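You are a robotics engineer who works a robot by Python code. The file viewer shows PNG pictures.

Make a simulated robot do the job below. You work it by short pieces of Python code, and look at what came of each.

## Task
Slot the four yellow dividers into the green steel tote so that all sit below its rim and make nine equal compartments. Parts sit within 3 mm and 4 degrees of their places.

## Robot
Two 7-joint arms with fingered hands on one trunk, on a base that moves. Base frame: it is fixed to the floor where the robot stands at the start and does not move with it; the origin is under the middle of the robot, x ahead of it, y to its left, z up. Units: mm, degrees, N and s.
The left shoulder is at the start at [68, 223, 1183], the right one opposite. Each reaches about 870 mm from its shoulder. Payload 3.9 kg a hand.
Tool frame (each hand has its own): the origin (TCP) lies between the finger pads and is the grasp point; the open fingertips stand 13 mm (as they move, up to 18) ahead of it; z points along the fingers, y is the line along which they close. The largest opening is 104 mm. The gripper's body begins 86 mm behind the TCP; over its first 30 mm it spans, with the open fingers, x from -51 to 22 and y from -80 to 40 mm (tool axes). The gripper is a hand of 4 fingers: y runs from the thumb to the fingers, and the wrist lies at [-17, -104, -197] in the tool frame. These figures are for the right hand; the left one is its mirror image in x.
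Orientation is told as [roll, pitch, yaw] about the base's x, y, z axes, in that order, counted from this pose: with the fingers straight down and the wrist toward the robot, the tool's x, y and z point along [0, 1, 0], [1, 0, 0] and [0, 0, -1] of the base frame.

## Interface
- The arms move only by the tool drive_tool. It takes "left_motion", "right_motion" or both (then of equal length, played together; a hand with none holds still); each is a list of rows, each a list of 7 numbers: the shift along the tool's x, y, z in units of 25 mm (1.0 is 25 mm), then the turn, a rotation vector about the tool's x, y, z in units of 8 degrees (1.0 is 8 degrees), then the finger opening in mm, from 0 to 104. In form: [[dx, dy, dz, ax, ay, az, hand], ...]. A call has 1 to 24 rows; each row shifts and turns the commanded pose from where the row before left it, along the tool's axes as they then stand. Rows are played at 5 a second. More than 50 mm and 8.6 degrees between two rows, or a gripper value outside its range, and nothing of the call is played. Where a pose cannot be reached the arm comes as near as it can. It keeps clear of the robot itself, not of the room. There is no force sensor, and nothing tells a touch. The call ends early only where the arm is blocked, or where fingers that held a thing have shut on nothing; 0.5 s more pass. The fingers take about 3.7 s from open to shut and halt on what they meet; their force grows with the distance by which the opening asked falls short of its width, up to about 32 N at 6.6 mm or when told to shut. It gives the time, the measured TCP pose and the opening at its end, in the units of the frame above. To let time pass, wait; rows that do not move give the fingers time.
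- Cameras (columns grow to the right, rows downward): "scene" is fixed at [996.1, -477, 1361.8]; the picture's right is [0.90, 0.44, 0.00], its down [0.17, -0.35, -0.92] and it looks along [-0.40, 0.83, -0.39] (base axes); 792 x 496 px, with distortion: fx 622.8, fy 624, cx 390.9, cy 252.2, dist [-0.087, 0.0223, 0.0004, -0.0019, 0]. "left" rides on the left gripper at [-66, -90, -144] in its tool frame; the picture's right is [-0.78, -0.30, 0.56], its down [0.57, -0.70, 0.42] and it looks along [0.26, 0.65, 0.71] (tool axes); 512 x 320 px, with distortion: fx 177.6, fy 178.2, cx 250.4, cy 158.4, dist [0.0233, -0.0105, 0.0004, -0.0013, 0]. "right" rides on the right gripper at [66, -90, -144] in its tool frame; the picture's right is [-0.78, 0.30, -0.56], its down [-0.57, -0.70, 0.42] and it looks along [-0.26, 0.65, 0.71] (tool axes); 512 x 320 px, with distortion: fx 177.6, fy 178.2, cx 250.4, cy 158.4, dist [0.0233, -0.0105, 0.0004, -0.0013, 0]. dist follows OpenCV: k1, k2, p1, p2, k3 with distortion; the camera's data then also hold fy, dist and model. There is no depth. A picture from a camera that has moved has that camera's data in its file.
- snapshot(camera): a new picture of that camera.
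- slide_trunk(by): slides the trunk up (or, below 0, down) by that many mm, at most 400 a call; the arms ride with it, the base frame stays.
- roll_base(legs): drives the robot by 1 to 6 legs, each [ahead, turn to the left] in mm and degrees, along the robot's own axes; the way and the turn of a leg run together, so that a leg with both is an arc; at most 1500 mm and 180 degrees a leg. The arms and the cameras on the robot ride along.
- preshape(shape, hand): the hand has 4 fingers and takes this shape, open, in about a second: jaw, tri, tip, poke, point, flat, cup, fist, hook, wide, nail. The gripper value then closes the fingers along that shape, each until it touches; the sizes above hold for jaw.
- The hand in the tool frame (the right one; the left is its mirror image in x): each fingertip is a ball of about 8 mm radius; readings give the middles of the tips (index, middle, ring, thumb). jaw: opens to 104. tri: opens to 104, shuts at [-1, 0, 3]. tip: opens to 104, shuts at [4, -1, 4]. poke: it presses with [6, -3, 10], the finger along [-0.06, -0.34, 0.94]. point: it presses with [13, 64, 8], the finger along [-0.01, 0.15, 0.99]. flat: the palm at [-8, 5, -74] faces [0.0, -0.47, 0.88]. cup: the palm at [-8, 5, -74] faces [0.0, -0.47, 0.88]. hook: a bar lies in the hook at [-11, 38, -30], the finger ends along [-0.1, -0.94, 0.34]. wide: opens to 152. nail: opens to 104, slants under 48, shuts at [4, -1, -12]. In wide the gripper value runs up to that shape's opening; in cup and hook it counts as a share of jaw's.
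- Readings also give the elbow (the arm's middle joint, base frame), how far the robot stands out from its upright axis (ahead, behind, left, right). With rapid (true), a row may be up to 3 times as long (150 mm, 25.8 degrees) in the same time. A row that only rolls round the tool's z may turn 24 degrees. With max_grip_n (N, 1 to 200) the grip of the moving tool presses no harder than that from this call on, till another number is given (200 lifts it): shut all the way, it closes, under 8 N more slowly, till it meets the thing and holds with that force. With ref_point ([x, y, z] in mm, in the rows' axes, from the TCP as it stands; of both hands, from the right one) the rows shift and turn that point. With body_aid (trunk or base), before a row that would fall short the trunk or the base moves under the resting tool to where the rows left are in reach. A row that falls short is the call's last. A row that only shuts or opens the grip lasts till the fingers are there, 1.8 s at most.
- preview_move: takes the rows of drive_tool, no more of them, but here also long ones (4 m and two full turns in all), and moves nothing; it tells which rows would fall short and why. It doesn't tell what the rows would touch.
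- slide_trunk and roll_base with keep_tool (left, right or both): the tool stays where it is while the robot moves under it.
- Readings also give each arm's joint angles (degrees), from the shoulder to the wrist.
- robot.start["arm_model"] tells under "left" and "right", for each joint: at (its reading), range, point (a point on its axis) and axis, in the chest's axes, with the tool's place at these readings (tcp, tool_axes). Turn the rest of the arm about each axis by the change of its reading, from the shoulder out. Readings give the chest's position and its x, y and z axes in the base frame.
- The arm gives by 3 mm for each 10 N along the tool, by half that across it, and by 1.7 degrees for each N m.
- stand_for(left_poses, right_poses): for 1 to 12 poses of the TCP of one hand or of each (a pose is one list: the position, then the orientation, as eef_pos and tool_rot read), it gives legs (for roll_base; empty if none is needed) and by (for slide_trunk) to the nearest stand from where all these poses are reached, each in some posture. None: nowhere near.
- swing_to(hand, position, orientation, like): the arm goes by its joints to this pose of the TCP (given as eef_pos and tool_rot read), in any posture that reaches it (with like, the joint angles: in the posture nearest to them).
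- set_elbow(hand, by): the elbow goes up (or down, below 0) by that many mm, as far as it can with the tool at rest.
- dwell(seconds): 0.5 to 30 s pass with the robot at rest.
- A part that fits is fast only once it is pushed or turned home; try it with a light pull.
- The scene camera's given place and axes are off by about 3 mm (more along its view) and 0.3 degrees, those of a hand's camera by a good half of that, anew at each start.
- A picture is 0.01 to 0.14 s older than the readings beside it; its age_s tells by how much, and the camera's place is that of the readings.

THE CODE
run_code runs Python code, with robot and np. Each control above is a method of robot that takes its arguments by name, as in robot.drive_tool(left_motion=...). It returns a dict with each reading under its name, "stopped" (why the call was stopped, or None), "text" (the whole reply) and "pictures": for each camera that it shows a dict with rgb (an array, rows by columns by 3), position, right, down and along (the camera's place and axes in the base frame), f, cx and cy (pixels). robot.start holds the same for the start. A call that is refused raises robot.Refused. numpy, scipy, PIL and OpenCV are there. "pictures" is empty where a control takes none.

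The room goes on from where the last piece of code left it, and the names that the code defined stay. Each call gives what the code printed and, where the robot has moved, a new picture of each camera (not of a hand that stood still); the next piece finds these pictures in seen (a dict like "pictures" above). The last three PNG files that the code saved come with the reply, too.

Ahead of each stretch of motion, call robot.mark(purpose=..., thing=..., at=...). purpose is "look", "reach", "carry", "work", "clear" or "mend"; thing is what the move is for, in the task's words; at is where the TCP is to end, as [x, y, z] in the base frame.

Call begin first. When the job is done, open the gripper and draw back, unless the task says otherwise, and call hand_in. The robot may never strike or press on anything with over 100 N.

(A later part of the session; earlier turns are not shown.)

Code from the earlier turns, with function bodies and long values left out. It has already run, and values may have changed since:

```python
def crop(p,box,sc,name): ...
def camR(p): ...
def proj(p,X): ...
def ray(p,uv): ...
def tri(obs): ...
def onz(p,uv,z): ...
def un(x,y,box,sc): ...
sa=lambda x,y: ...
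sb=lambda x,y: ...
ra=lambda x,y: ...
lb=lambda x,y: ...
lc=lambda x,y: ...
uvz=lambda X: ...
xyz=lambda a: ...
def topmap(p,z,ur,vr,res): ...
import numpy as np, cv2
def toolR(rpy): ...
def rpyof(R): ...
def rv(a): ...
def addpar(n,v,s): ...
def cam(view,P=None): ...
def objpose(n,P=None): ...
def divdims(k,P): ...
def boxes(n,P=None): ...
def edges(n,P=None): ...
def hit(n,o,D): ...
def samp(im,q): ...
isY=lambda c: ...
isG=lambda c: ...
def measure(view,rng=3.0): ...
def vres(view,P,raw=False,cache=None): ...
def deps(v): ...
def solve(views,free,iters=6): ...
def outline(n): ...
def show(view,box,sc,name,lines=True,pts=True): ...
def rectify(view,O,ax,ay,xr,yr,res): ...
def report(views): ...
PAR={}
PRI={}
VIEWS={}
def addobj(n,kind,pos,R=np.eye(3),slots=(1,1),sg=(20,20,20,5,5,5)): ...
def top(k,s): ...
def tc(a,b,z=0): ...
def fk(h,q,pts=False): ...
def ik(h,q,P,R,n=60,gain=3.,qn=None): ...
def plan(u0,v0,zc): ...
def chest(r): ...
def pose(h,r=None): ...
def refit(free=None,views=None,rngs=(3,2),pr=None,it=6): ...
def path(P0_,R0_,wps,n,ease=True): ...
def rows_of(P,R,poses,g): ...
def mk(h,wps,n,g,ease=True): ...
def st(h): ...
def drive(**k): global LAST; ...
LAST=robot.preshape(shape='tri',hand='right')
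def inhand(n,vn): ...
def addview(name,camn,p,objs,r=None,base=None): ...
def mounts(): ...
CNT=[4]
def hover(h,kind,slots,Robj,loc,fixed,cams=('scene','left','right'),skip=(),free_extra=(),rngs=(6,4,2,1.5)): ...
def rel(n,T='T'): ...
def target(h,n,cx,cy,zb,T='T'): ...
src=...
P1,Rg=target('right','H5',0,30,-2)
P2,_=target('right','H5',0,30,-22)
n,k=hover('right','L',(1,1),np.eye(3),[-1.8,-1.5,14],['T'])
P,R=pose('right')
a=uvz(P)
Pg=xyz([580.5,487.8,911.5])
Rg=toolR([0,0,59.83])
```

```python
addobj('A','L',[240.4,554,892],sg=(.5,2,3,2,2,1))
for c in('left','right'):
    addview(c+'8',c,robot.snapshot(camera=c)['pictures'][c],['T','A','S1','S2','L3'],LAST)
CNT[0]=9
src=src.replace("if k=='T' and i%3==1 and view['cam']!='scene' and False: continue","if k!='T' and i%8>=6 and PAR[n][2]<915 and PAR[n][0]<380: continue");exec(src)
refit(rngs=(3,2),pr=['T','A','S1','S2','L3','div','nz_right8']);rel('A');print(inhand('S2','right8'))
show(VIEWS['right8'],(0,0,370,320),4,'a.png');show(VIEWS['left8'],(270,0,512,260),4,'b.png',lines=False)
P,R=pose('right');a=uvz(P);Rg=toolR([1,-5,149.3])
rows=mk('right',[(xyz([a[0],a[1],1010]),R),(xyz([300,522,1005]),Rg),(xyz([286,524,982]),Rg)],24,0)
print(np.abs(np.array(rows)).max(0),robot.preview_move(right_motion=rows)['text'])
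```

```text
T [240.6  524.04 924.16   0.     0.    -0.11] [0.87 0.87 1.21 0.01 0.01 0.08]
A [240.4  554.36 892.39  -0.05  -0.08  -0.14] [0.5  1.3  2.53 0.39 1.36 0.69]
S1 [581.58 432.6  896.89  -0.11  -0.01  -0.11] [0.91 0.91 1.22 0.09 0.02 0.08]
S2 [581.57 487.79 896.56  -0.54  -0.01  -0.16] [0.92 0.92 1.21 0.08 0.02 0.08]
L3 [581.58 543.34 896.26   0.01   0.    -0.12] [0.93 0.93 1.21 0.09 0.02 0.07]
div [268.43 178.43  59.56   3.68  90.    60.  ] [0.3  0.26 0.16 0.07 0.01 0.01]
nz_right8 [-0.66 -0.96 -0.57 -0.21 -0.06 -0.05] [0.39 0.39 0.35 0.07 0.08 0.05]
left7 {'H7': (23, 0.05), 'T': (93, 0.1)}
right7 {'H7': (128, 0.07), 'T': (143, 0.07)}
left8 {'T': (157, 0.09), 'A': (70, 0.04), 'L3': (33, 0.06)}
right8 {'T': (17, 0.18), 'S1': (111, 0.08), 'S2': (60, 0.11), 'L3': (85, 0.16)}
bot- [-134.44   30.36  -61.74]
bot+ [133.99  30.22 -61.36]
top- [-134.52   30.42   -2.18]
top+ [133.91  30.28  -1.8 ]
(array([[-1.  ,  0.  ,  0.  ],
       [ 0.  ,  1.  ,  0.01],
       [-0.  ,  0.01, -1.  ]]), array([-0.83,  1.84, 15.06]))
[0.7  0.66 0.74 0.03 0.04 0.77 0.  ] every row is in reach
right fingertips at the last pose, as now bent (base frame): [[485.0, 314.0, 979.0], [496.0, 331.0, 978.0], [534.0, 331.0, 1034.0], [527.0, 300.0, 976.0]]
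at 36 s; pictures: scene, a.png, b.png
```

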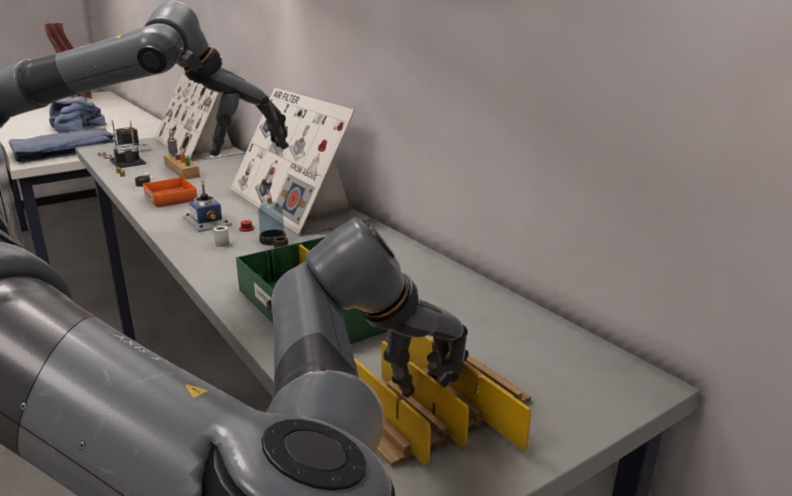

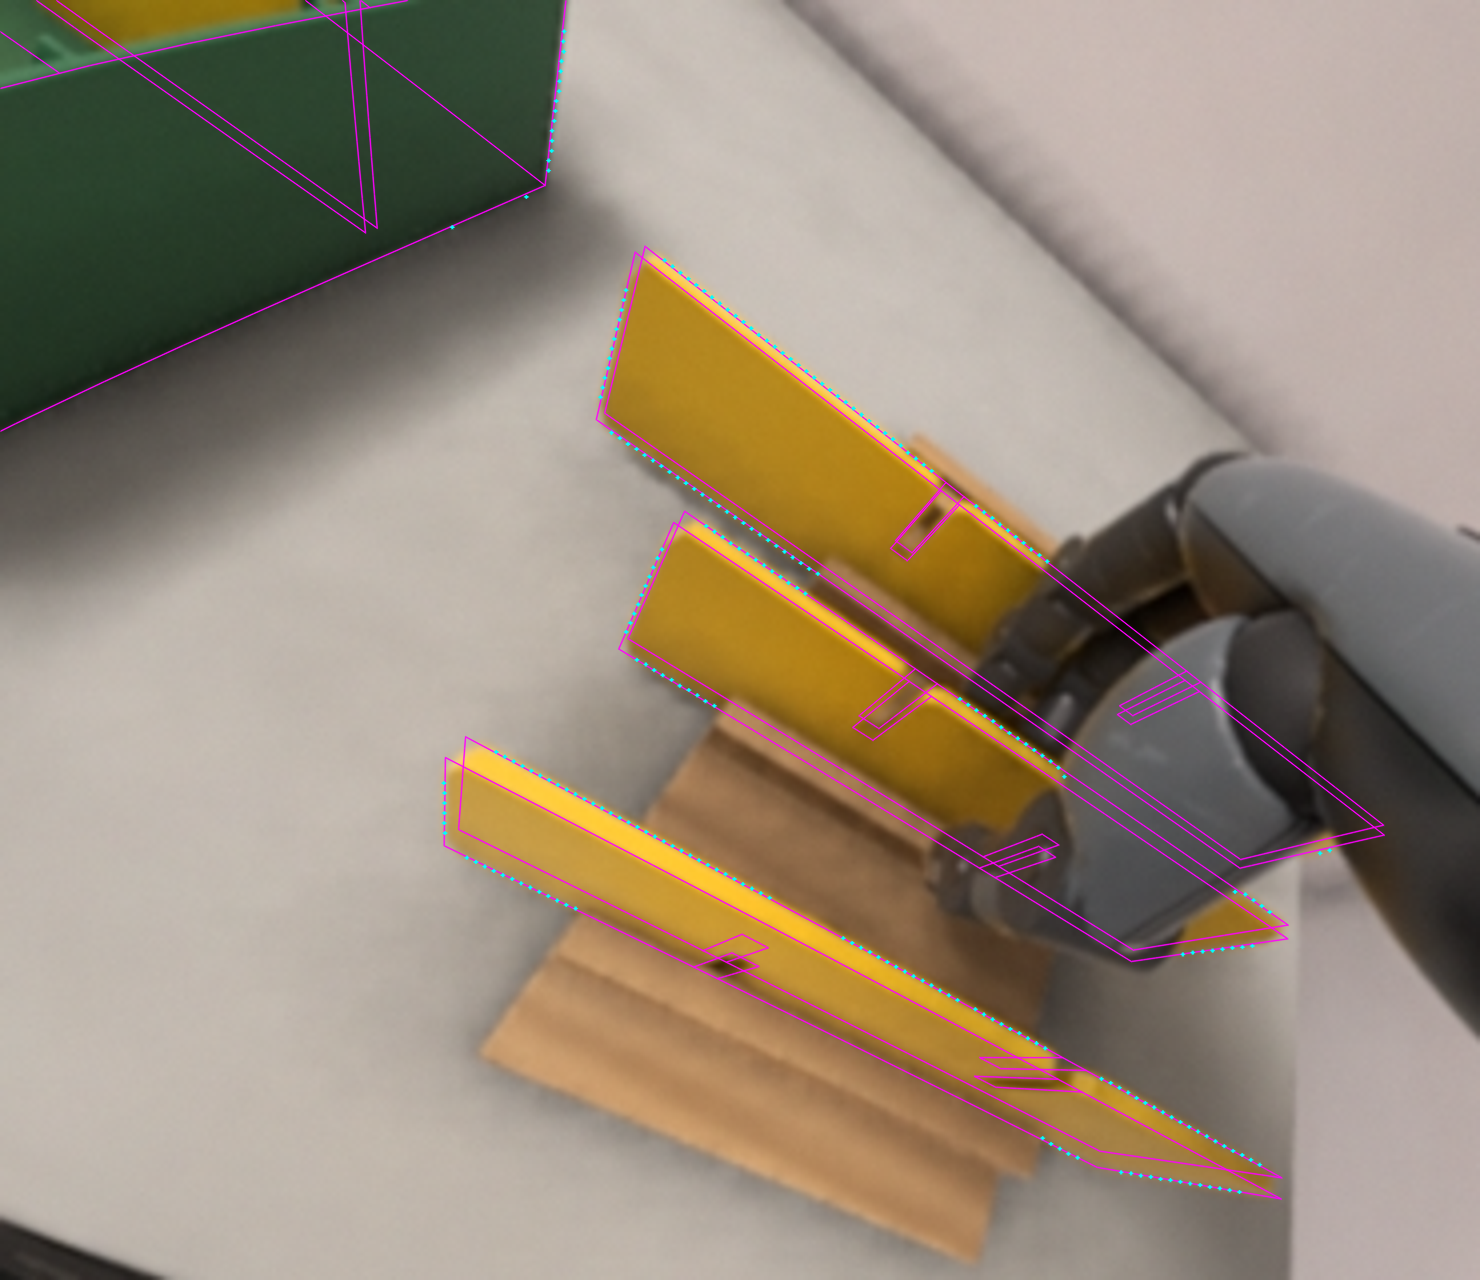

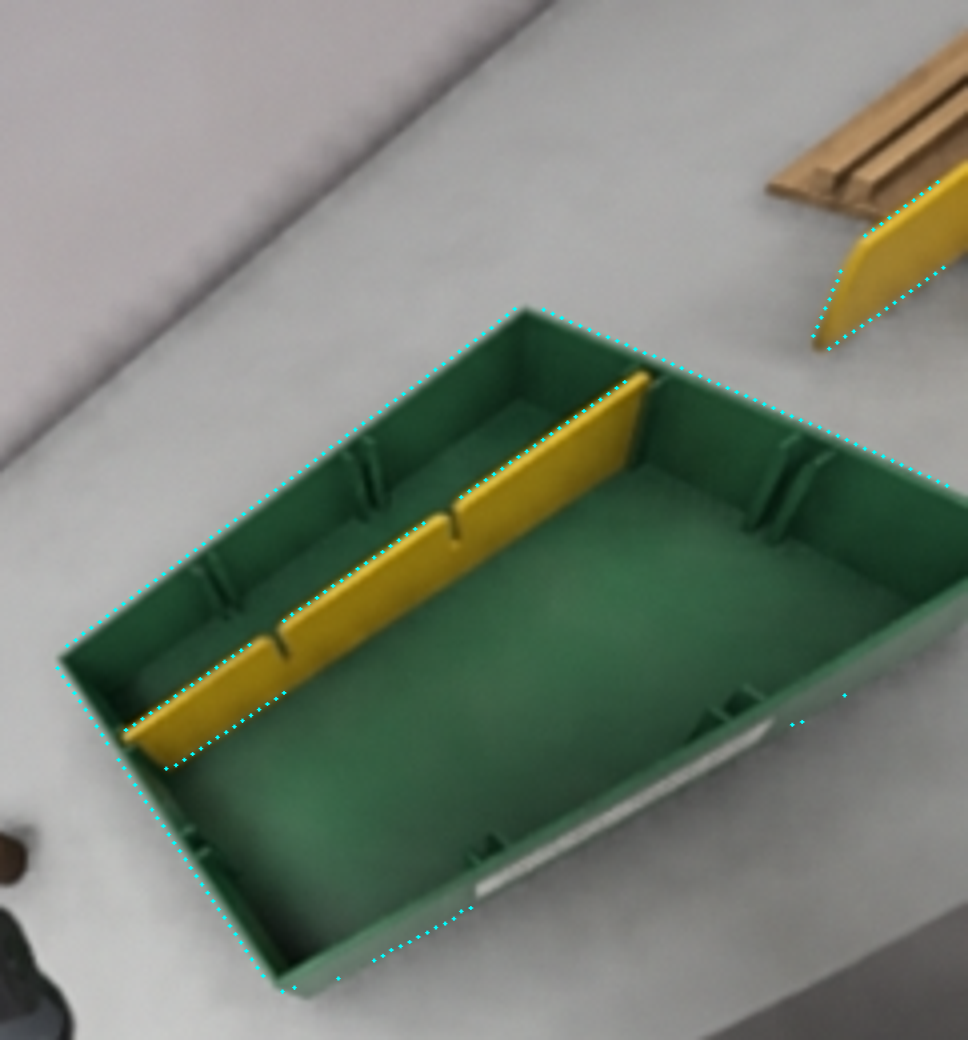

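```python
drive(right_motion=[[0,0.04,0,0,0,0,0],[0,0,0,0,0,0,0],[0,0,0,0,0,0,0]],max_grip_n=20)
robot.mark(purpose='carry',thing='short yellow divider',at=xyz([285,524,907]).tolist())
P,R=pose('right');a=uvz(P);Rg=toolR([0.5,-4,149.3])
drive(right_motion=mk('right',[(xyz([a[0],a[1],1010]),R),(xyz([300,522,1005]),Rg),(xyz([286,524,982]),Rg)],24,0))
n,k=hover('right','S',(1,-1),rv([0,0,90]),[-1,-1.5,14.5],['T','A'])
print(inhand(n,'right%d'%k))
show(VIEWS['right%d'%k],(0,0,370,320),4,'a.png');show(VIEWS['left%d'%k],(270,0,512,260),4,'b.png');show(VIEWS['scene%d'%k],(230,200,430,370),5,'c.png')
```

```text
right t 36.7 uvz [580.69 487.22 912.3 ] rot [0.1, 0.1, 59.6] grip 8.6 tips [[9.1, 9.4, 3.4], [-10.3, 9.4, 4.8], [-30.4, -6.7, -54.0], [-0.5, -14.9, 2.8]] q [43.0, 67.5, -59.9, 129.9, 33.2, -71.9, 74.3] stopped None
right t 41.9 uvz [285.06 525.66 982.4 ] rot [0.7, -3.9, 149.2] grip 0.3 tips [[7.0, 4.9, 3.7], [-10.5, 4.0, 4.3], [-30.1, -5.1, -64.1], [0.1, -10.0, 2.4]] q [72.6, 24.2, -57.3, 84.1, 91.6, -63.7, -25.8] stopped None
H9 [289.6  525.43 966.01   2.03  -1.61  -5.61] [0.11 0.12 0.15 0.11 0.09 0.08]
nz_left9 [-0.11  0.06 -0.1   0.01 -0.03  0.02] [0.31 0.34 0.35 0.07 0.08 0.06]
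nz_right9 [ 3.99 -0.33 -0.76 -0.11 -0.05  0.05] [0.12 0.11 0.11 0.07 0.05 0.04]
scene9 {'T': (26, 0.13)}
left9 {'H9': (47, 0.07), 'T': (118, 0.1), 'A': (40, 0.05)}
right9 {'H9': (103, 0.08), 'T': (126, 0.14), 'A': (75, 0.12)}
bot- [ 41.39 -86.25   8.82]
bot+ [58.38 91.25 15.38]
top- [ 39.61 -88.28  68.32]
top+ [56.61 89.22 74.88]
(array([[-1.  , -0.09,  0.05],
       [-0.08,  0.99,  0.1 ],
       [-0.06,  0.09, -0.99]]), array([ 1.73, -1.98, 15.57]))
at 42 s; pictures: scene, right, a.png, b.png, c.png
```

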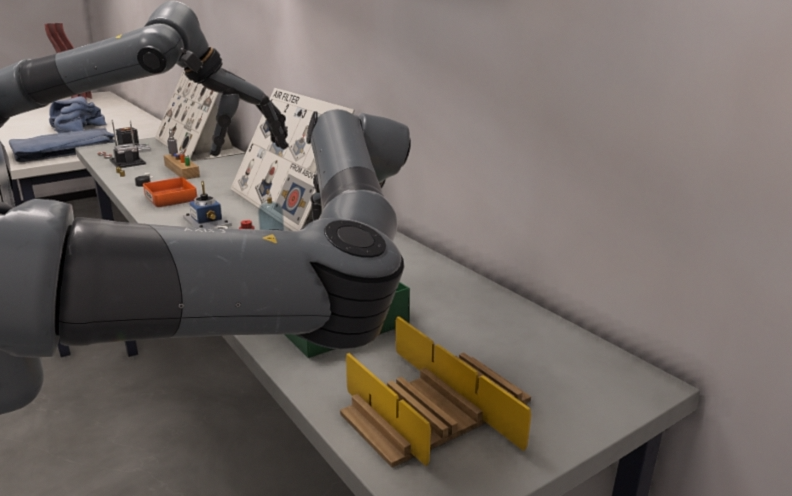

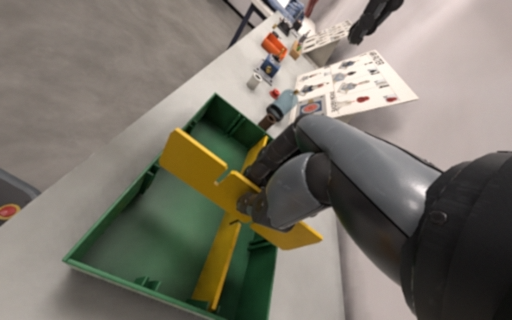

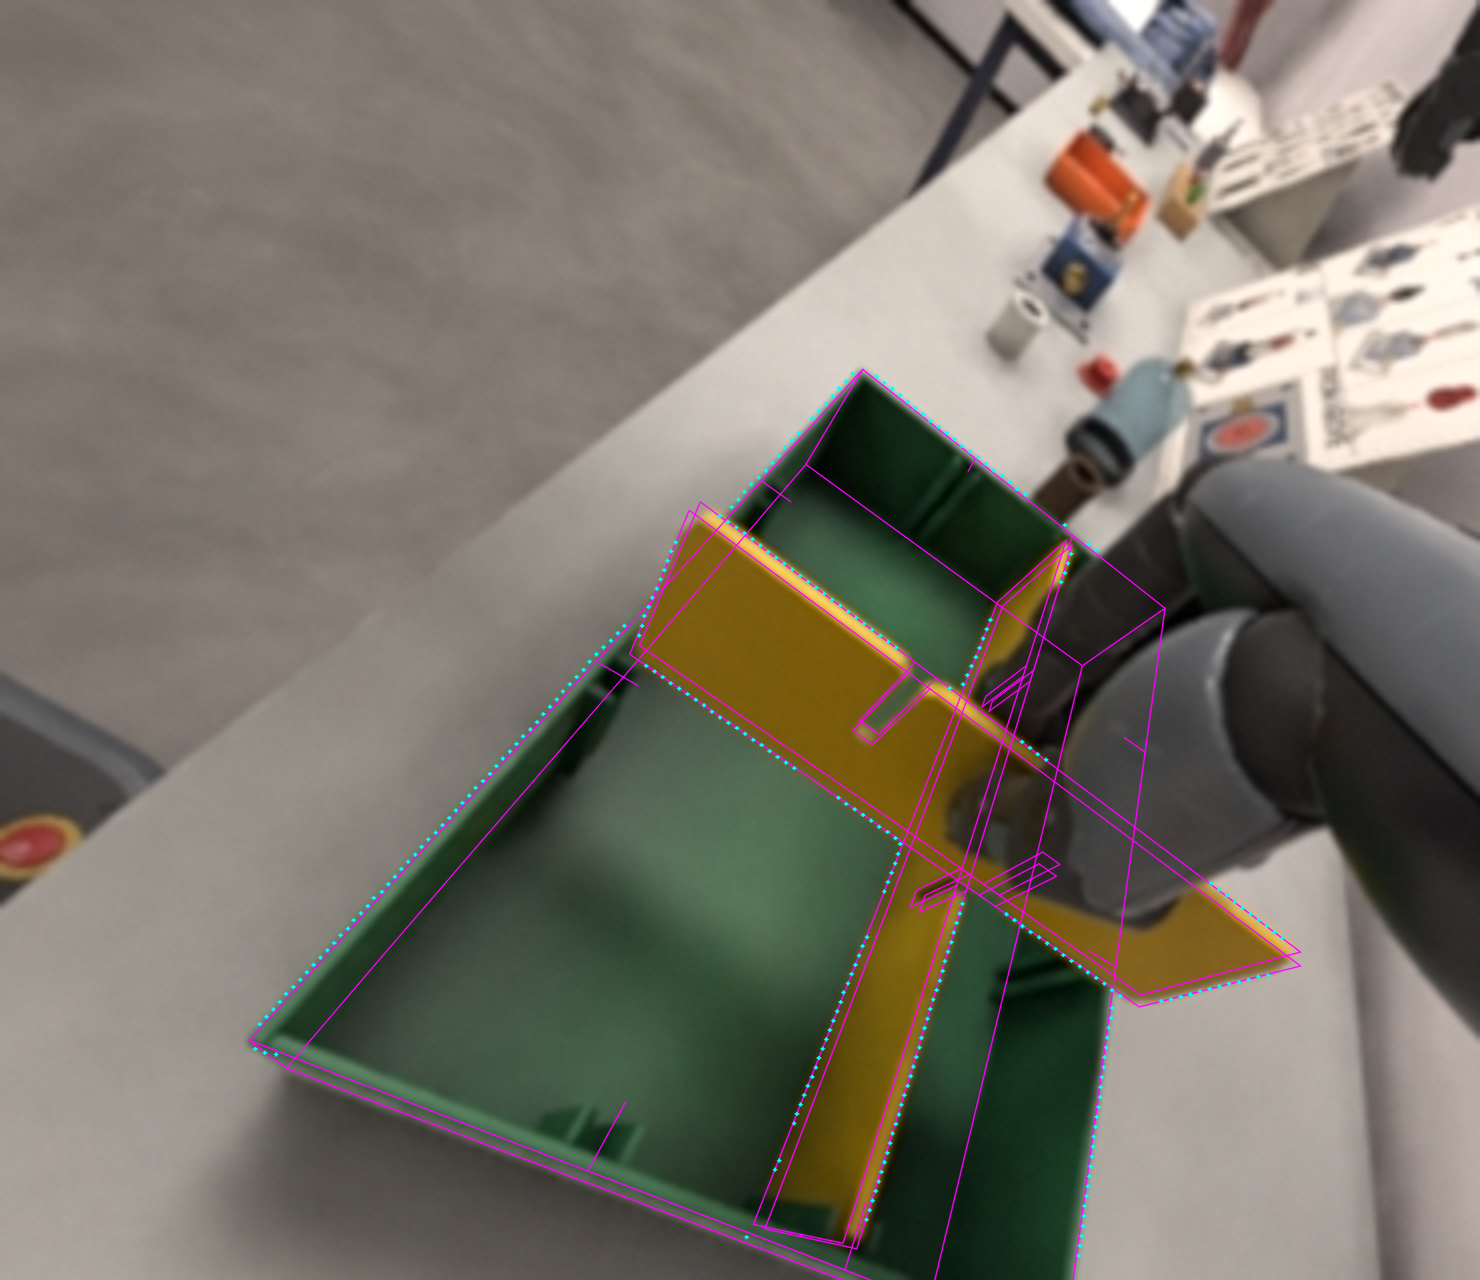

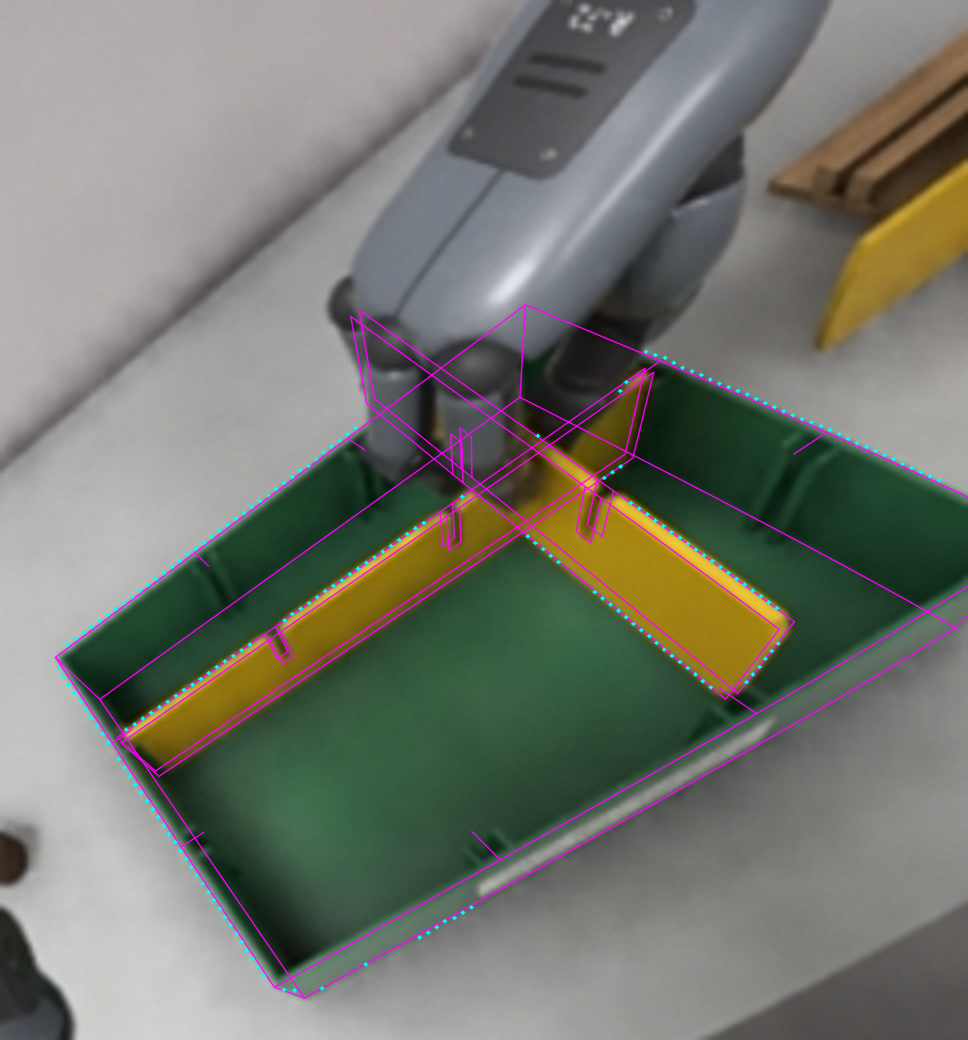

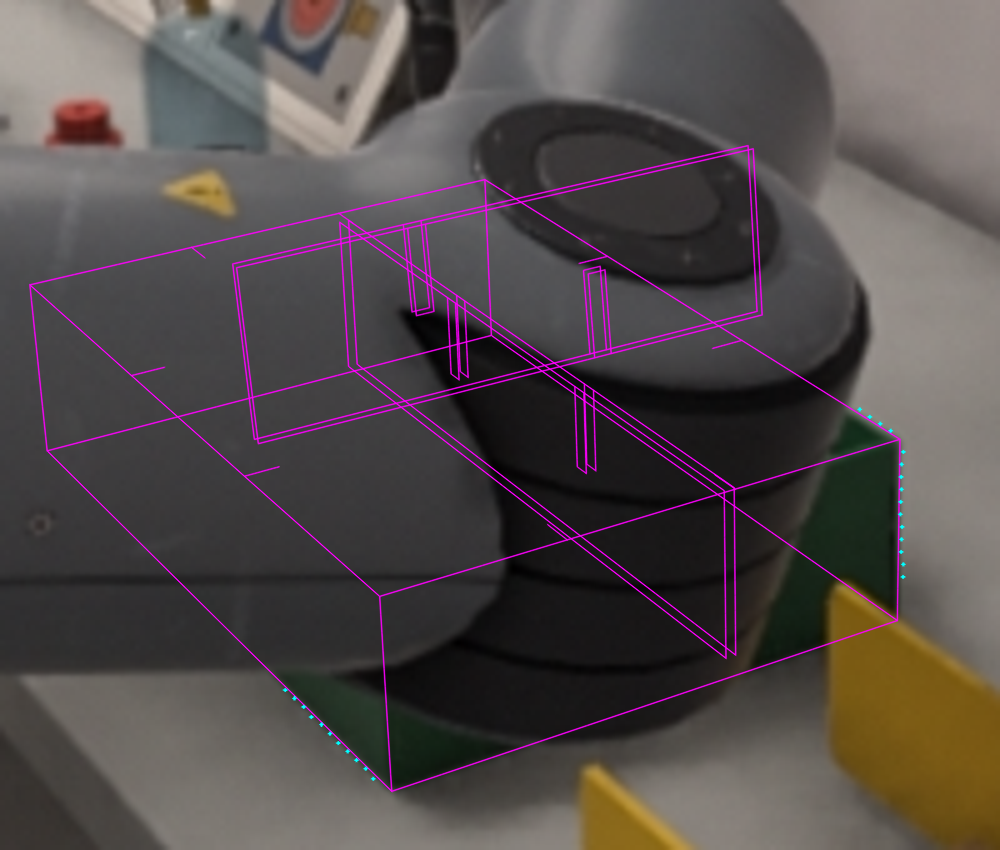

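```python
refit(rngs=(2,1.5),it=8,pr=list(PAR.keys()));rel('H9');print(inhand('H9','right9'))
```

```text
pix [-0.42] [0.12]
bias_scene [0.13 0.57] [0.04 0.06]
bias_hand [0.11 0.73] [0.03 0.08]
cam_scene [ 1.66 -0.14 -0.33  0.27  0.01 -0.02] [1.21 1.3  1.2  0.05 0.07 0.06]
cam_left [ 0.11  1.05 -1.35 -0.07 -0.11  0.22] [0.84 0.77 1.06 0.08 0.08 0.07]
cam_right [-0.11  0.48  2.55 -0.26  0.06  0.04] [0.79 0.68 0.92 0.06 0.06 0.06]
div [268.47 178.38  59.62   3.7   90.    60.  ] [0.3  0.24 0.13 0.07 0.01 0.01]
tote [275.75 185.13  65.84] [0.29 0.22 0.34]
T [239.95 522.38 924.98   0.     0.    -0.12] [0.55 0.56 1.15 0.01 0.01 0.08]
S1 [580.85 430.92 897.8   -0.08  -0.01  -0.11] [0.6  0.61 1.15 0.09 0.02 0.08]
S2 [580.82 486.07 897.46  -0.53  -0.01  -0.17] [0.6  0.61 1.15 0.08 0.02 0.08]
L3 [580.89 541.61 897.11   0.03   0.    -0.12] [0.61 0.62 1.15 0.08 0.02 0.07]
L4 [580.89 596.69 897.32   0.     0.01  -0.15] [0.62 0.63 1.16 0.1  0.02 0.08]
nz_right0 [0.03 0.26 0.38 0.11 0.11 0.13] [0.68 0.65 0.56 0.07 0.08 0.07]
nz_left0 [ 0.59 -0.84 -2.32  0.17 -0.04 -0.16] [0.66 0.64 0.45 0.08 0.08 0.07]
base0 [ 0.76 -0.71 -0.03] [0.69 0.68 0.07]
nz_left1 [-0.07 -0.27  0.25  0.08  0.02  0.08] [0.42 0.52 0.48 0.08 0.08 0.06]
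nz_right1 [ 0.85 -1.29 -0.6   0.11 -0.02 -0.05] [0.41 0.4  0.4  0.07 0.08 0.05]
nz_right2 [-0.14 -0.38  0.24 -0.01  0.05 -0.03] [0.39 0.39 0.34 0.07 0.07 0.05]
nz_right3 [-0.06  0.    0.92  0.05  0.04 -0.  ] [0.36 0.38 0.32 0.07 0.06 0.05]
H4 [238.74 552.68 969.47  -5.19  -1.94   0.88] [0.59 0.59 1.15 0.15 0.11 0.1 ]
nz_left4 [-0.1   0.55  0.7  -0.14  0.03  0.04] [0.44 0.52 0.51 0.09 0.09 0.07]
nz_right4 [ 0.22  1.2  -0.23 -0.19 -0.18 -0.09] [0.37 0.39 0.31 0.08 0.08 0.06]
H5 [240.22 552.94 954.74  -0.35   0.58   0.36] [0.59 0.6  1.16 0.14 0.11 0.1 ]
nz_left5 [-0.3  -0.19  0.55 -0.01  0.    0.01] [0.47 0.53 0.57 0.09 0.1  0.08]
nz_right5 [ 0.29  1.2  -0.09 -0.05  0.03  0.07] [0.37 0.4  0.33 0.08 0.09 0.07]
H6 [239.43 551.71 933.05   0.11  -0.19  -0.17] [0.59 0.59 1.16 0.13 0.11 0.1 ]
nz_left6 [-0.4  -0.39  0.66  0.03 -0.01  0.01] [0.48 0.54 0.57 0.1  0.1  0.08]
nz_right6 [-0.21  0.71  0.41  0.08  0.09 -0.03] [0.37 0.4  0.33 0.07 0.09 0.07]
H7 [242.02 552.87 893.12  -0.44  -0.02  -0.11] [5.   0.72 1.3  0.24 0.27 0.25]
nz_left7 [-0.18  0.01  0.11 -0.    0.02  0.03] [0.47 0.56 0.54 0.1  0.09 0.08]
nz_right7 [ 0.21  1.27  0.4   0.05 -0.03 -0.01] [0.37 0.41 0.33 0.07 0.1  0.08]
A [240.4  554.24 890.47  -0.11   0.31  -0.01] [0.5  1.38 2.48 1.86 1.38 0.69]
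nz_left8 [-0.13  0.02  0.13  0.04  0.    0.05] [0.44 0.51 0.48 0.09 0.08 0.06]
nz_right8 [-0.81 -0.76 -0.61 -0.21 -0.07 -0.05] [0.38 0.38 0.33 0.07 0.07 0.05]
H9 [289.06 523.84 966.94   2.06  -1.56  -5.66] [0.55 0.55 1.14 0.13 0.11 0.11]
nz_left9 [-0.08  0.16 -0.04  0.   -0.01  0.02] [0.45 0.49 0.48 0.08 0.09 0.07]
nz_right9 [ 1.42 -0.09 -0.55 -0.04 -0.04 -0.  ] [0.73 0.73 0.32 0.1  0.07 0.06]
right8 {'T': (18, 0.2), 'S1': (111, 0.09), 'S2': (60, 0.11), 'L3': (85, 0.15)}
scene9 {'T': (26, 0.12)}
left9 {'H9': (47, 0.07), 'T': (118, 0.09), 'A': (37, 0.05)}
right9 {'H9': (103, 0.08), 'T': (127, 0.12), 'A': (38, 0.1)}
bot- [ 41.4  -86.12   8.87]
bot+ [58.52 91.31 15.5 ]
top- [ 39.68 -88.18  68.42]
top+ [56.8  89.25 75.06]
(array([[-1.  , -0.09,  0.05],
       [-0.08,  0.99,  0.1 ],
       [-0.06,  0.09, -0.99]]), array([ 2.23, -3.75, 14.72]))
at 42 s; pictures: none, as the robot has not moved
```

```python
P1,Rg=target('right','H9',45,0,6);P2,_=target('right','H9',45,0,0.5)
P,R=pose('right')
drive(right_motion=rows_of(P,R,path(P,R,[(P1,Rg)],4,False)+path(P1,Rg,[(P2,Rg)],2,False),0))
n,k=hover('right','S',(1,-1),rv([0,0,90]),[2.2,-4.5,14.7],['T','A'],cams=('left','right'))
show(VIEWS['right%d'%k],(40,80,370,320),4,'a.png',lines=False);show(VIEWS['left%d'%k],(270,0,512,260),4,'b.png',lines=False)
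```

```text
right t 43.4 uvz [280.89 522.09 969.2 ] rot [2.6, -5.4, 154.8] grip 0.3 tips [[7.0, 4.9, 3.7], [-10.5, 4.0, 4.3], [-30.1, -5.1, -64.1], [0.1, -10.0, 2.4]] q [72.1, 20.8, -55.7, 77.9, 96.5, -66.7, -35.1] stopped None
H10 [284.26 522.03 955.14   0.09  -0.2    0.08] [0.17 0.12 0.16 0.12 0.09 0.09]
nz_left10 [ 0.13  0.47  0.04 -0.06  0.04  0.02] [0.32 0.37 0.34 0.08 0.08 0.06]
nz_right10 [ 1.81 -0.89 -1.29  0.04 -0.06  0.03] [0.21 0.14 0.1  0.09 0.05 0.05]
left10 {'H10': (51, 0.06), 'T': (118, 0.07), 'A': (37, 0.06)}
right10 {'H10': (107, 0.09), 'T': (118, 0.1), 'A': (35, 0.08)}
bot- [ 44.73 -89.39   0.23]
bot+ [44.09 88.98  0.5 ]
top- [ 44.53 -89.48  59.84]
top+ [43.88 88.89 60.11]
at 43 s; pictures: scene, right, a.png, b.png
```

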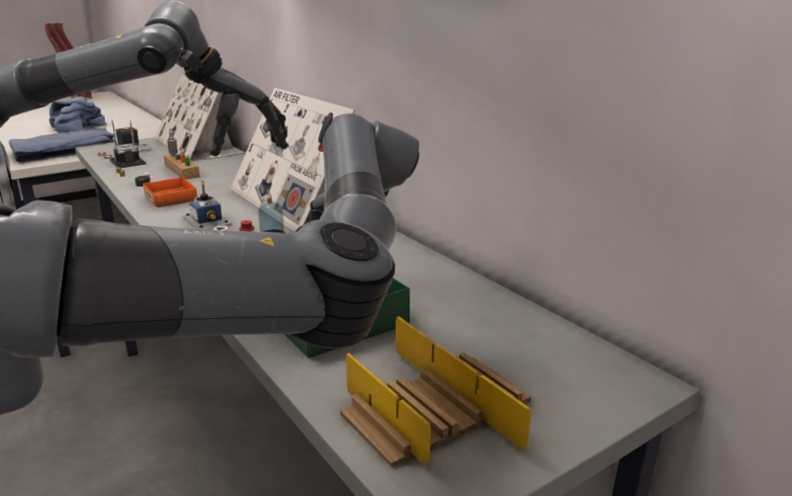

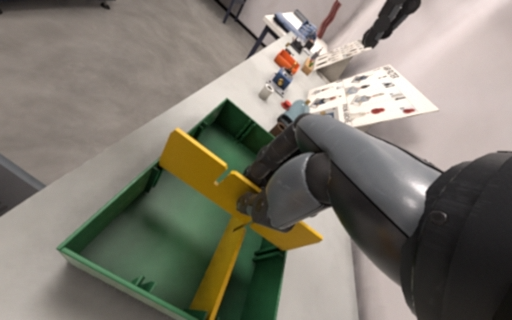

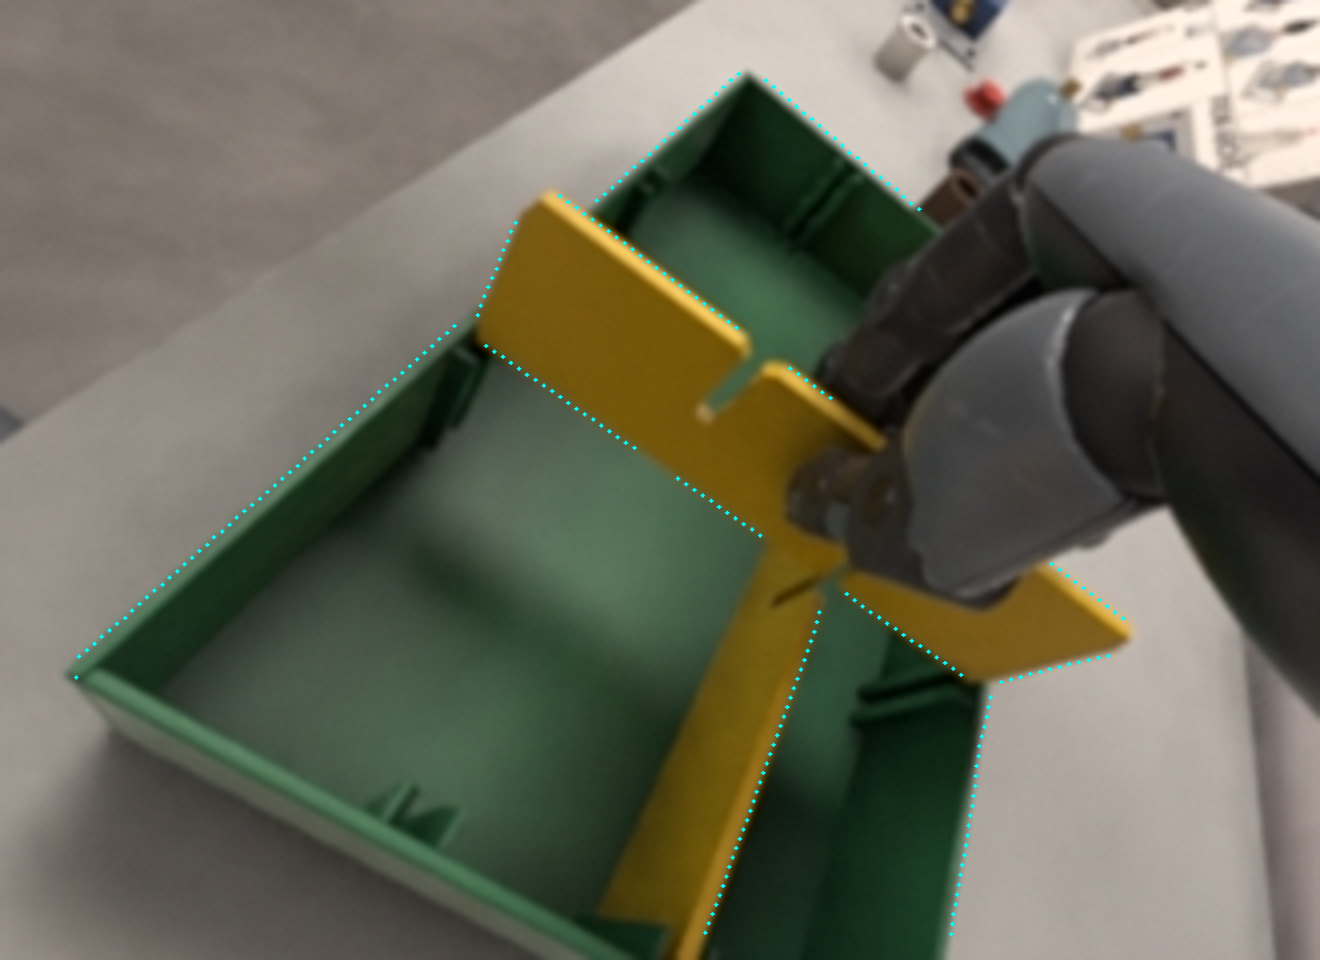

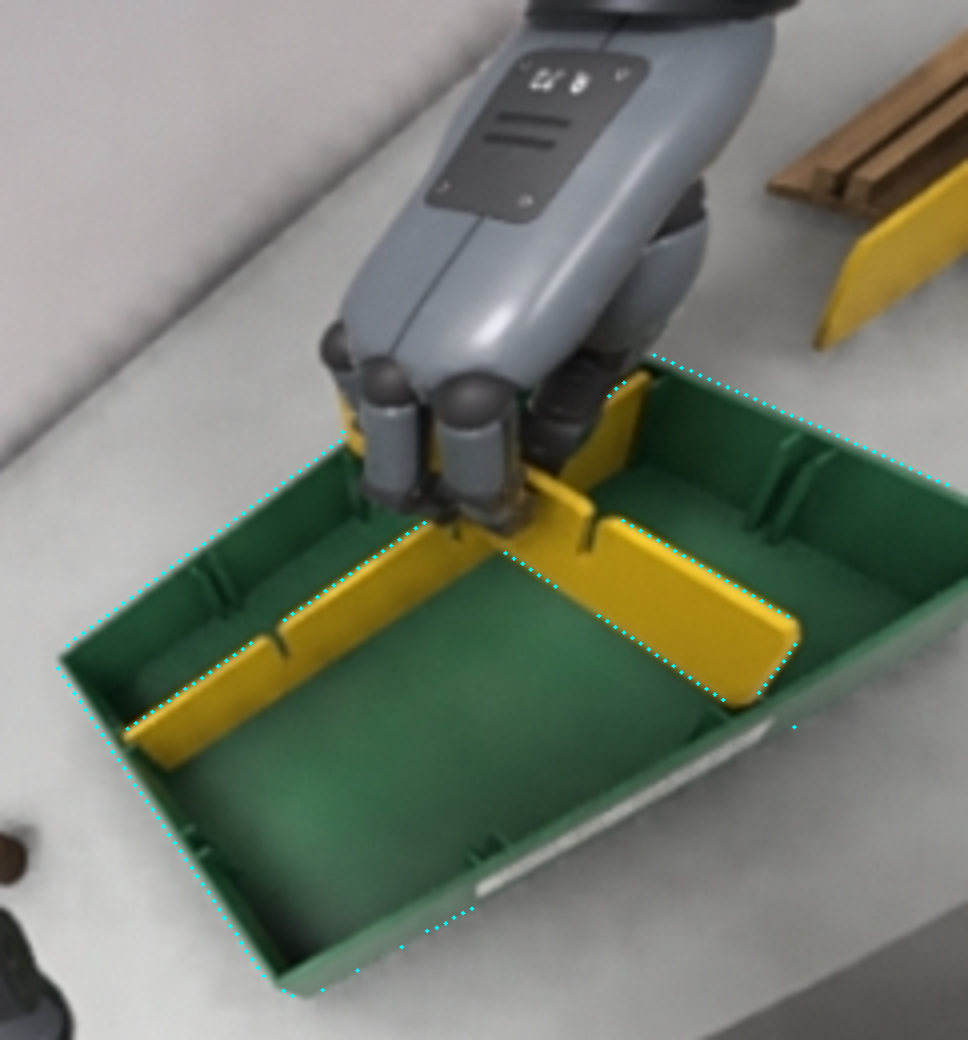

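```python
P1,Rg=target('right','H10',45,0,-3);P2,_=target('right','H10',45,0,-39)
P,R=pose('right')
drive(right_motion=rows_of(P,R,path(P,R,[(P1,Rg)],1,False)+path(P1,Rg,[(P2,Rg)],9),0))
n,k=hover('right','S',(1,-1),rv([0,0,90]),[2.2,-4.5,14.7],['T','A'],cams=('left','right'),rngs=(3,2,1.5))
show(VIEWS['right%d'%k],(40,80,370,320),4,'a.png',lines=False)
```

```text
right t 45.9 uvz [282.82 524.94 931.2 ] rot [2.5, -5.3, 154.7] grip 0.3 tips [[7.0, 4.9, 3.7], [-10.5, 4.0, 4.3], [-30.1, -5.1, -64.1], [0.1, -10.0, 2.4]] q [70.0, 20.1, -58.3, 76.1, 96.1, -63.8, -37.9] stopped None
H11 [286.28 523.36 915.28   0.27  -0.27  -0.19] [0.1  0.12 0.13 0.12 0.1  0.1 ]
nz_left11 [-0.08  0.25 -0.23  0.01 -0.03 -0.03] [0.34 0.41 0.36 0.08 0.09 0.07]
nz_right11 [ 1.94 -0.78 -0.07  0.34  0.07 -0.04] [0.12 0.06 0.07 0.08 0.04 0.05]
left11 {'H11': (44, 0.08), 'T': (118, 0.07), 'A': (29, 0.04)}
right11 {'H11': (65, 0.09), 'T': (144, 0.17), 'A': (32, 0.13)}
bot- [ 46.36 -87.97 -39.92]
bot+ [ 46.57  90.41 -39.08]
top- [ 46.08 -88.25  19.7 ]
top+ [46.28 90.13 20.54]
at 46 s; pictures: scene, right, a.png
```

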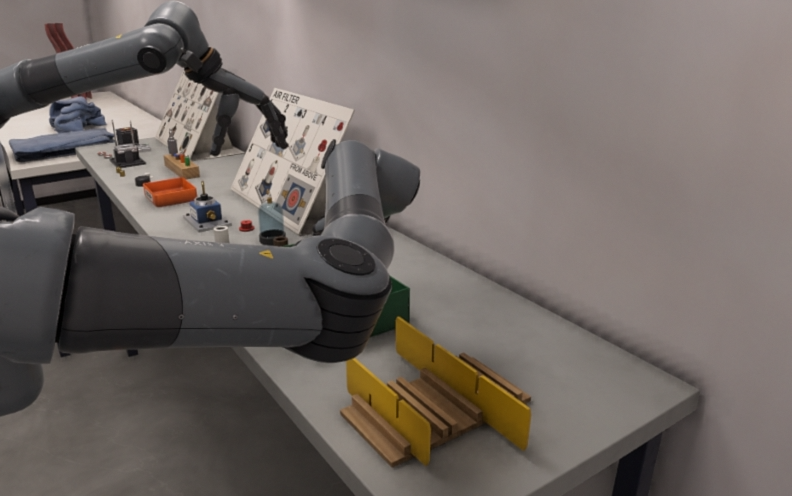

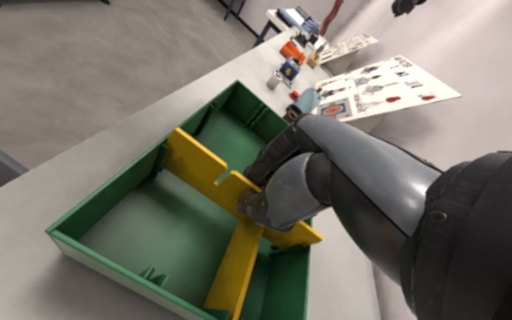

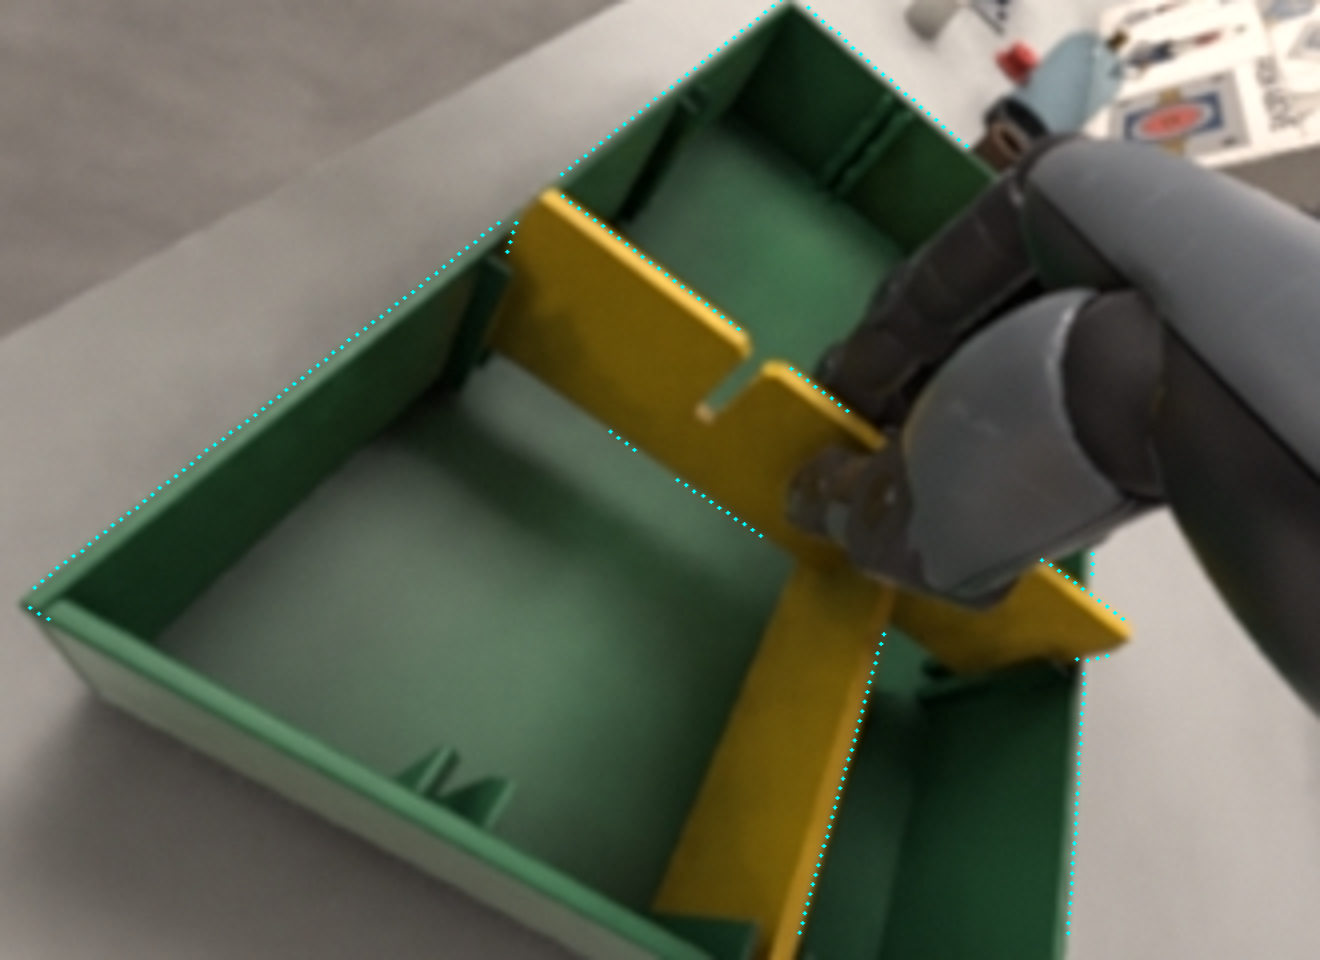

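```python
P,R=pose('right')
drive(right_motion=mk('right',[(P+xyz([-.9,-.8,-23]),R)],6,0))
addobj('T2','T',PAR['T'][:3],sg=(3,3,.05,.01,.01,1));PAR['T2'][5]=PAR['T'][5]
n,k=hover('right','S',(1,-1),rv([0,0,90]),[2.2,-4.5,14.7],['T2','A'],cams=('scene','left','right'),rngs=(3,2,1.5),free_extra=['T2','A'])
show(VIEWS['right%d'%k],(20,40,370,320),4,'a.png',lines=False)
```

```text
right t 47.3 uvz [282.53 523.04 908.3 ] rot [2.5, -5.4, 154.7] grip 0.3 tips [[7.0, 4.9, 3.7], [-10.5, 4.0, 4.3], [-30.1, -5.1, -64.1], [0.1, -10.0, 2.4]] q [68.2, 19.2, -59.2, 75.4, 95.0, -62.4, -39.2] stopped None
H12 [284.72 520.47 894.49   0.09  -0.2   -0.18] [0.32 5.   0.51 0.16 0.16 0.14]
nz_left12 [-0.14  0.23  0.29  0.07  0.02  0.  ] [0.42 0.55 0.4  0.09 0.09 0.09]
nz_right12 [ 0.78  0.44 -1.07  0.02 -0.03 -0.02] [0.58 0.39 0.12 0.1  0.07 0.09]
T2 [239.7  522.65 924.98  -0.     0.    -0.17] [0.28 0.23 0.05 0.01 0.01 0.09]
A [240.4  551.87 893.87   0.08   0.1   -0.01] [0.5  0.54 0.81 0.22 0.31 0.22]
scene12 {'T2': (35, 0.12), 'A': (2, 0.01)}
left12 {'H12': (41, 0.05), 'T2': (114, 0.08), 'A': (55, 0.06)}
right12 {'H12': (45, 0.04), 'T2': (167, 0.07), 'A': (54, 0.09)}
bot- [ 45.12 -91.19 -60.43]
bot+ [ 45.13  87.19 -60.16]
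top- [ 44.91 -91.28  -0.82]
top+ [44.92 87.1  -0.54]
at 47 s; pictures: scene, right, a.png
```

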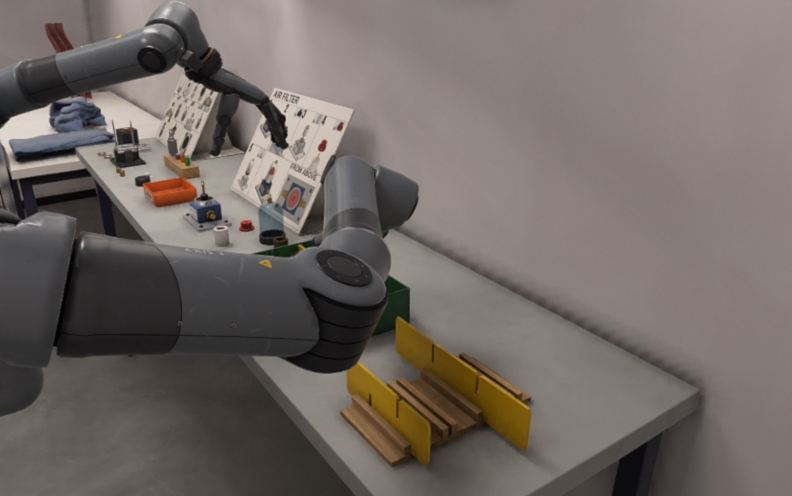

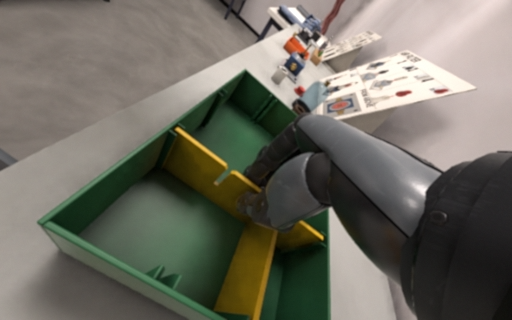

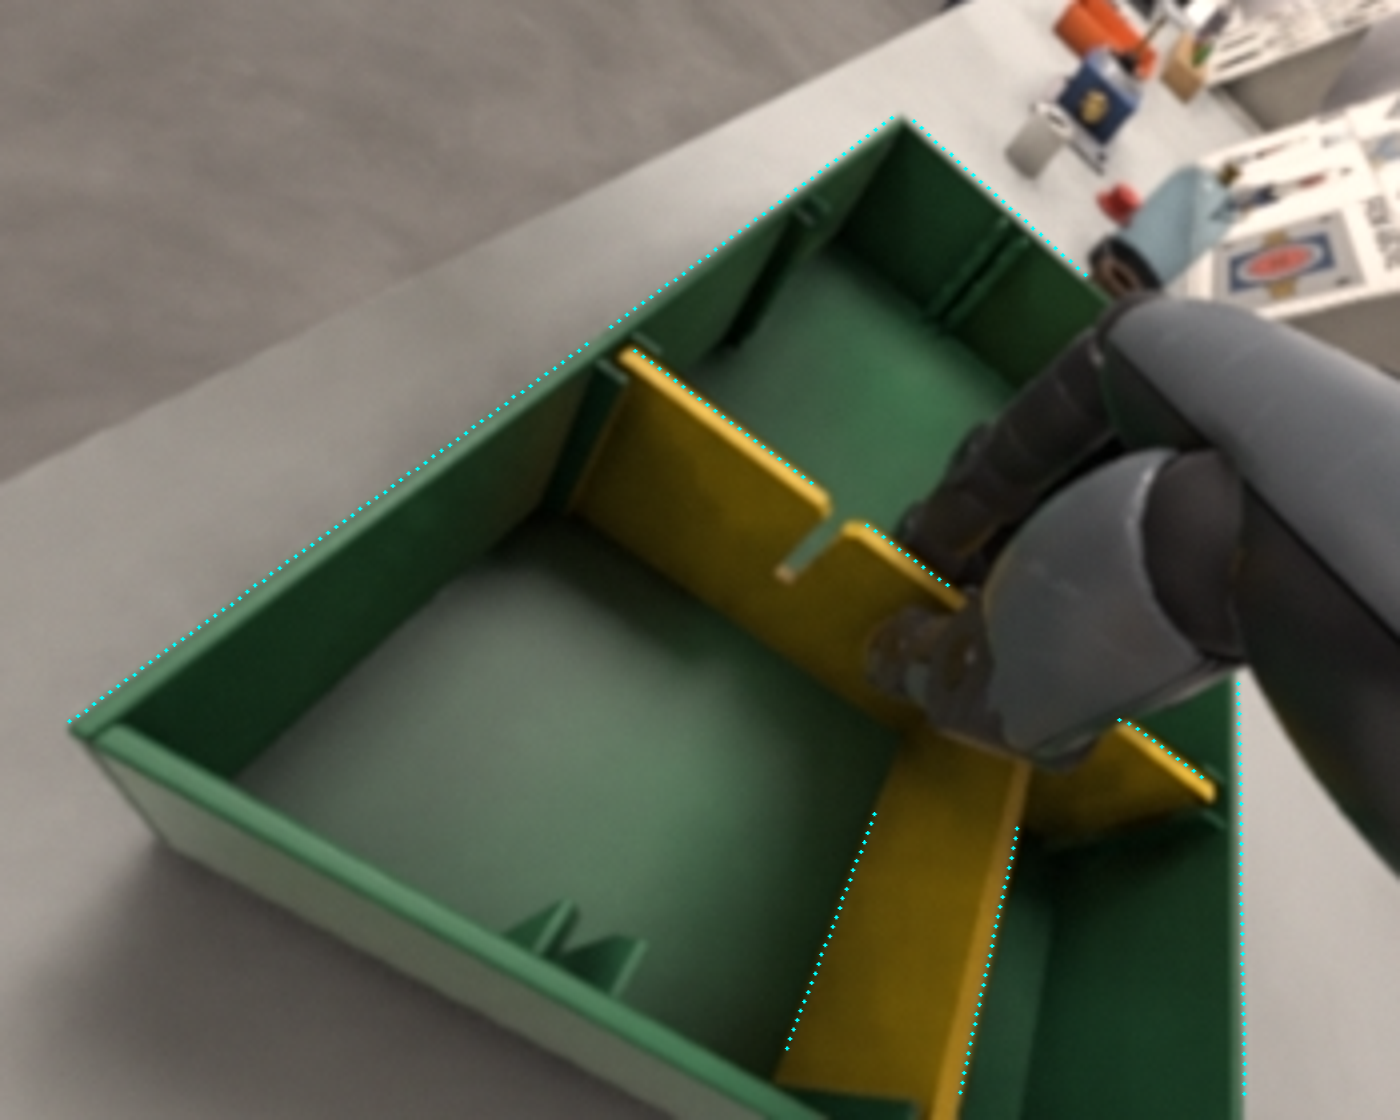

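```python
P,R=pose('right');a=uvz(P)
drive(right_motion=rows_of(P,R,[(P+[0,0,-1.5],R)],0))
robot.mark(purpose='clear',thing='short yellow divider',at=xyz([780,590,985]).tolist())
drive(right_motion=[[0,0,0,0,0,0,28]])
drive(right_motion=mk('right',[(xyz([a[0],a[1],985]),R),(xyz([780,590,985]),toolR([0,0,60]))],20,28))
Pg=xyz([581.5,431.3,912.5]);Rg=toolR([0,0,59.88])
rows=mk('left',[(xyz([560,431.3,1010]),Rg),(xyz([581.5,431.3,970]),Rg),(Pg,Rg)],24,28)
print(np.abs(np.array(rows)).max(0),robot.preview_move(left_motion=rows)['text'])
```

```text
right t 47.7 uvz [282.31 523.03 908.1 ] rot [2.5, -5.5, 154.8] grip 0.3 tips [[7.0, 4.9, 3.7], [-10.5, 4.0, 4.3], [-30.1, -5.1, -64.1], [0.1, -10.0, 2.4]] q [68.2, 19.1, -59.2, 75.1, 95.0, -62.4, -39.3] stopped None
right t 49.2 uvz [282.55 521.2  905.8 ] rot [2.7, -5.4, 154.8] grip 29.5 tips [[8.1, 21.7, 3.7], [-10.9, 22.5, 4.8], [-30.7, -7.6, -54.6], [-0.3, -22.9, 2.0]] q [68.1, 19.0, -59.3, 75.1, 94.9, -62.3, -39.4] stopped None
right t 54.1 uvz [779.39 590.86 983.2 ] rot [0.2, -0.1, 60.1] grip 29.6 tips [[8.1, 21.7, 3.7], [-10.9, 22.5, 4.8], [-30.1, -6.8, -54.0], [-0.3, -22.9, 2.0]] q [46.7, 79.9, -48.1, 105.0, 64.7, -55.9, 39.2] stopped None
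[ 1.17  0.1   0.81  0.    0.    0.02 28.  ] every row is in reach
left fingertips at the last pose, as now bent (base frame): [[759.0, 128.0, 909.0], [739.0, 140.0, 908.0], [719.0, 152.0, 912.0], [689.0, 31.0, 911.0]]
at 54 s; pictures: scene, right
```

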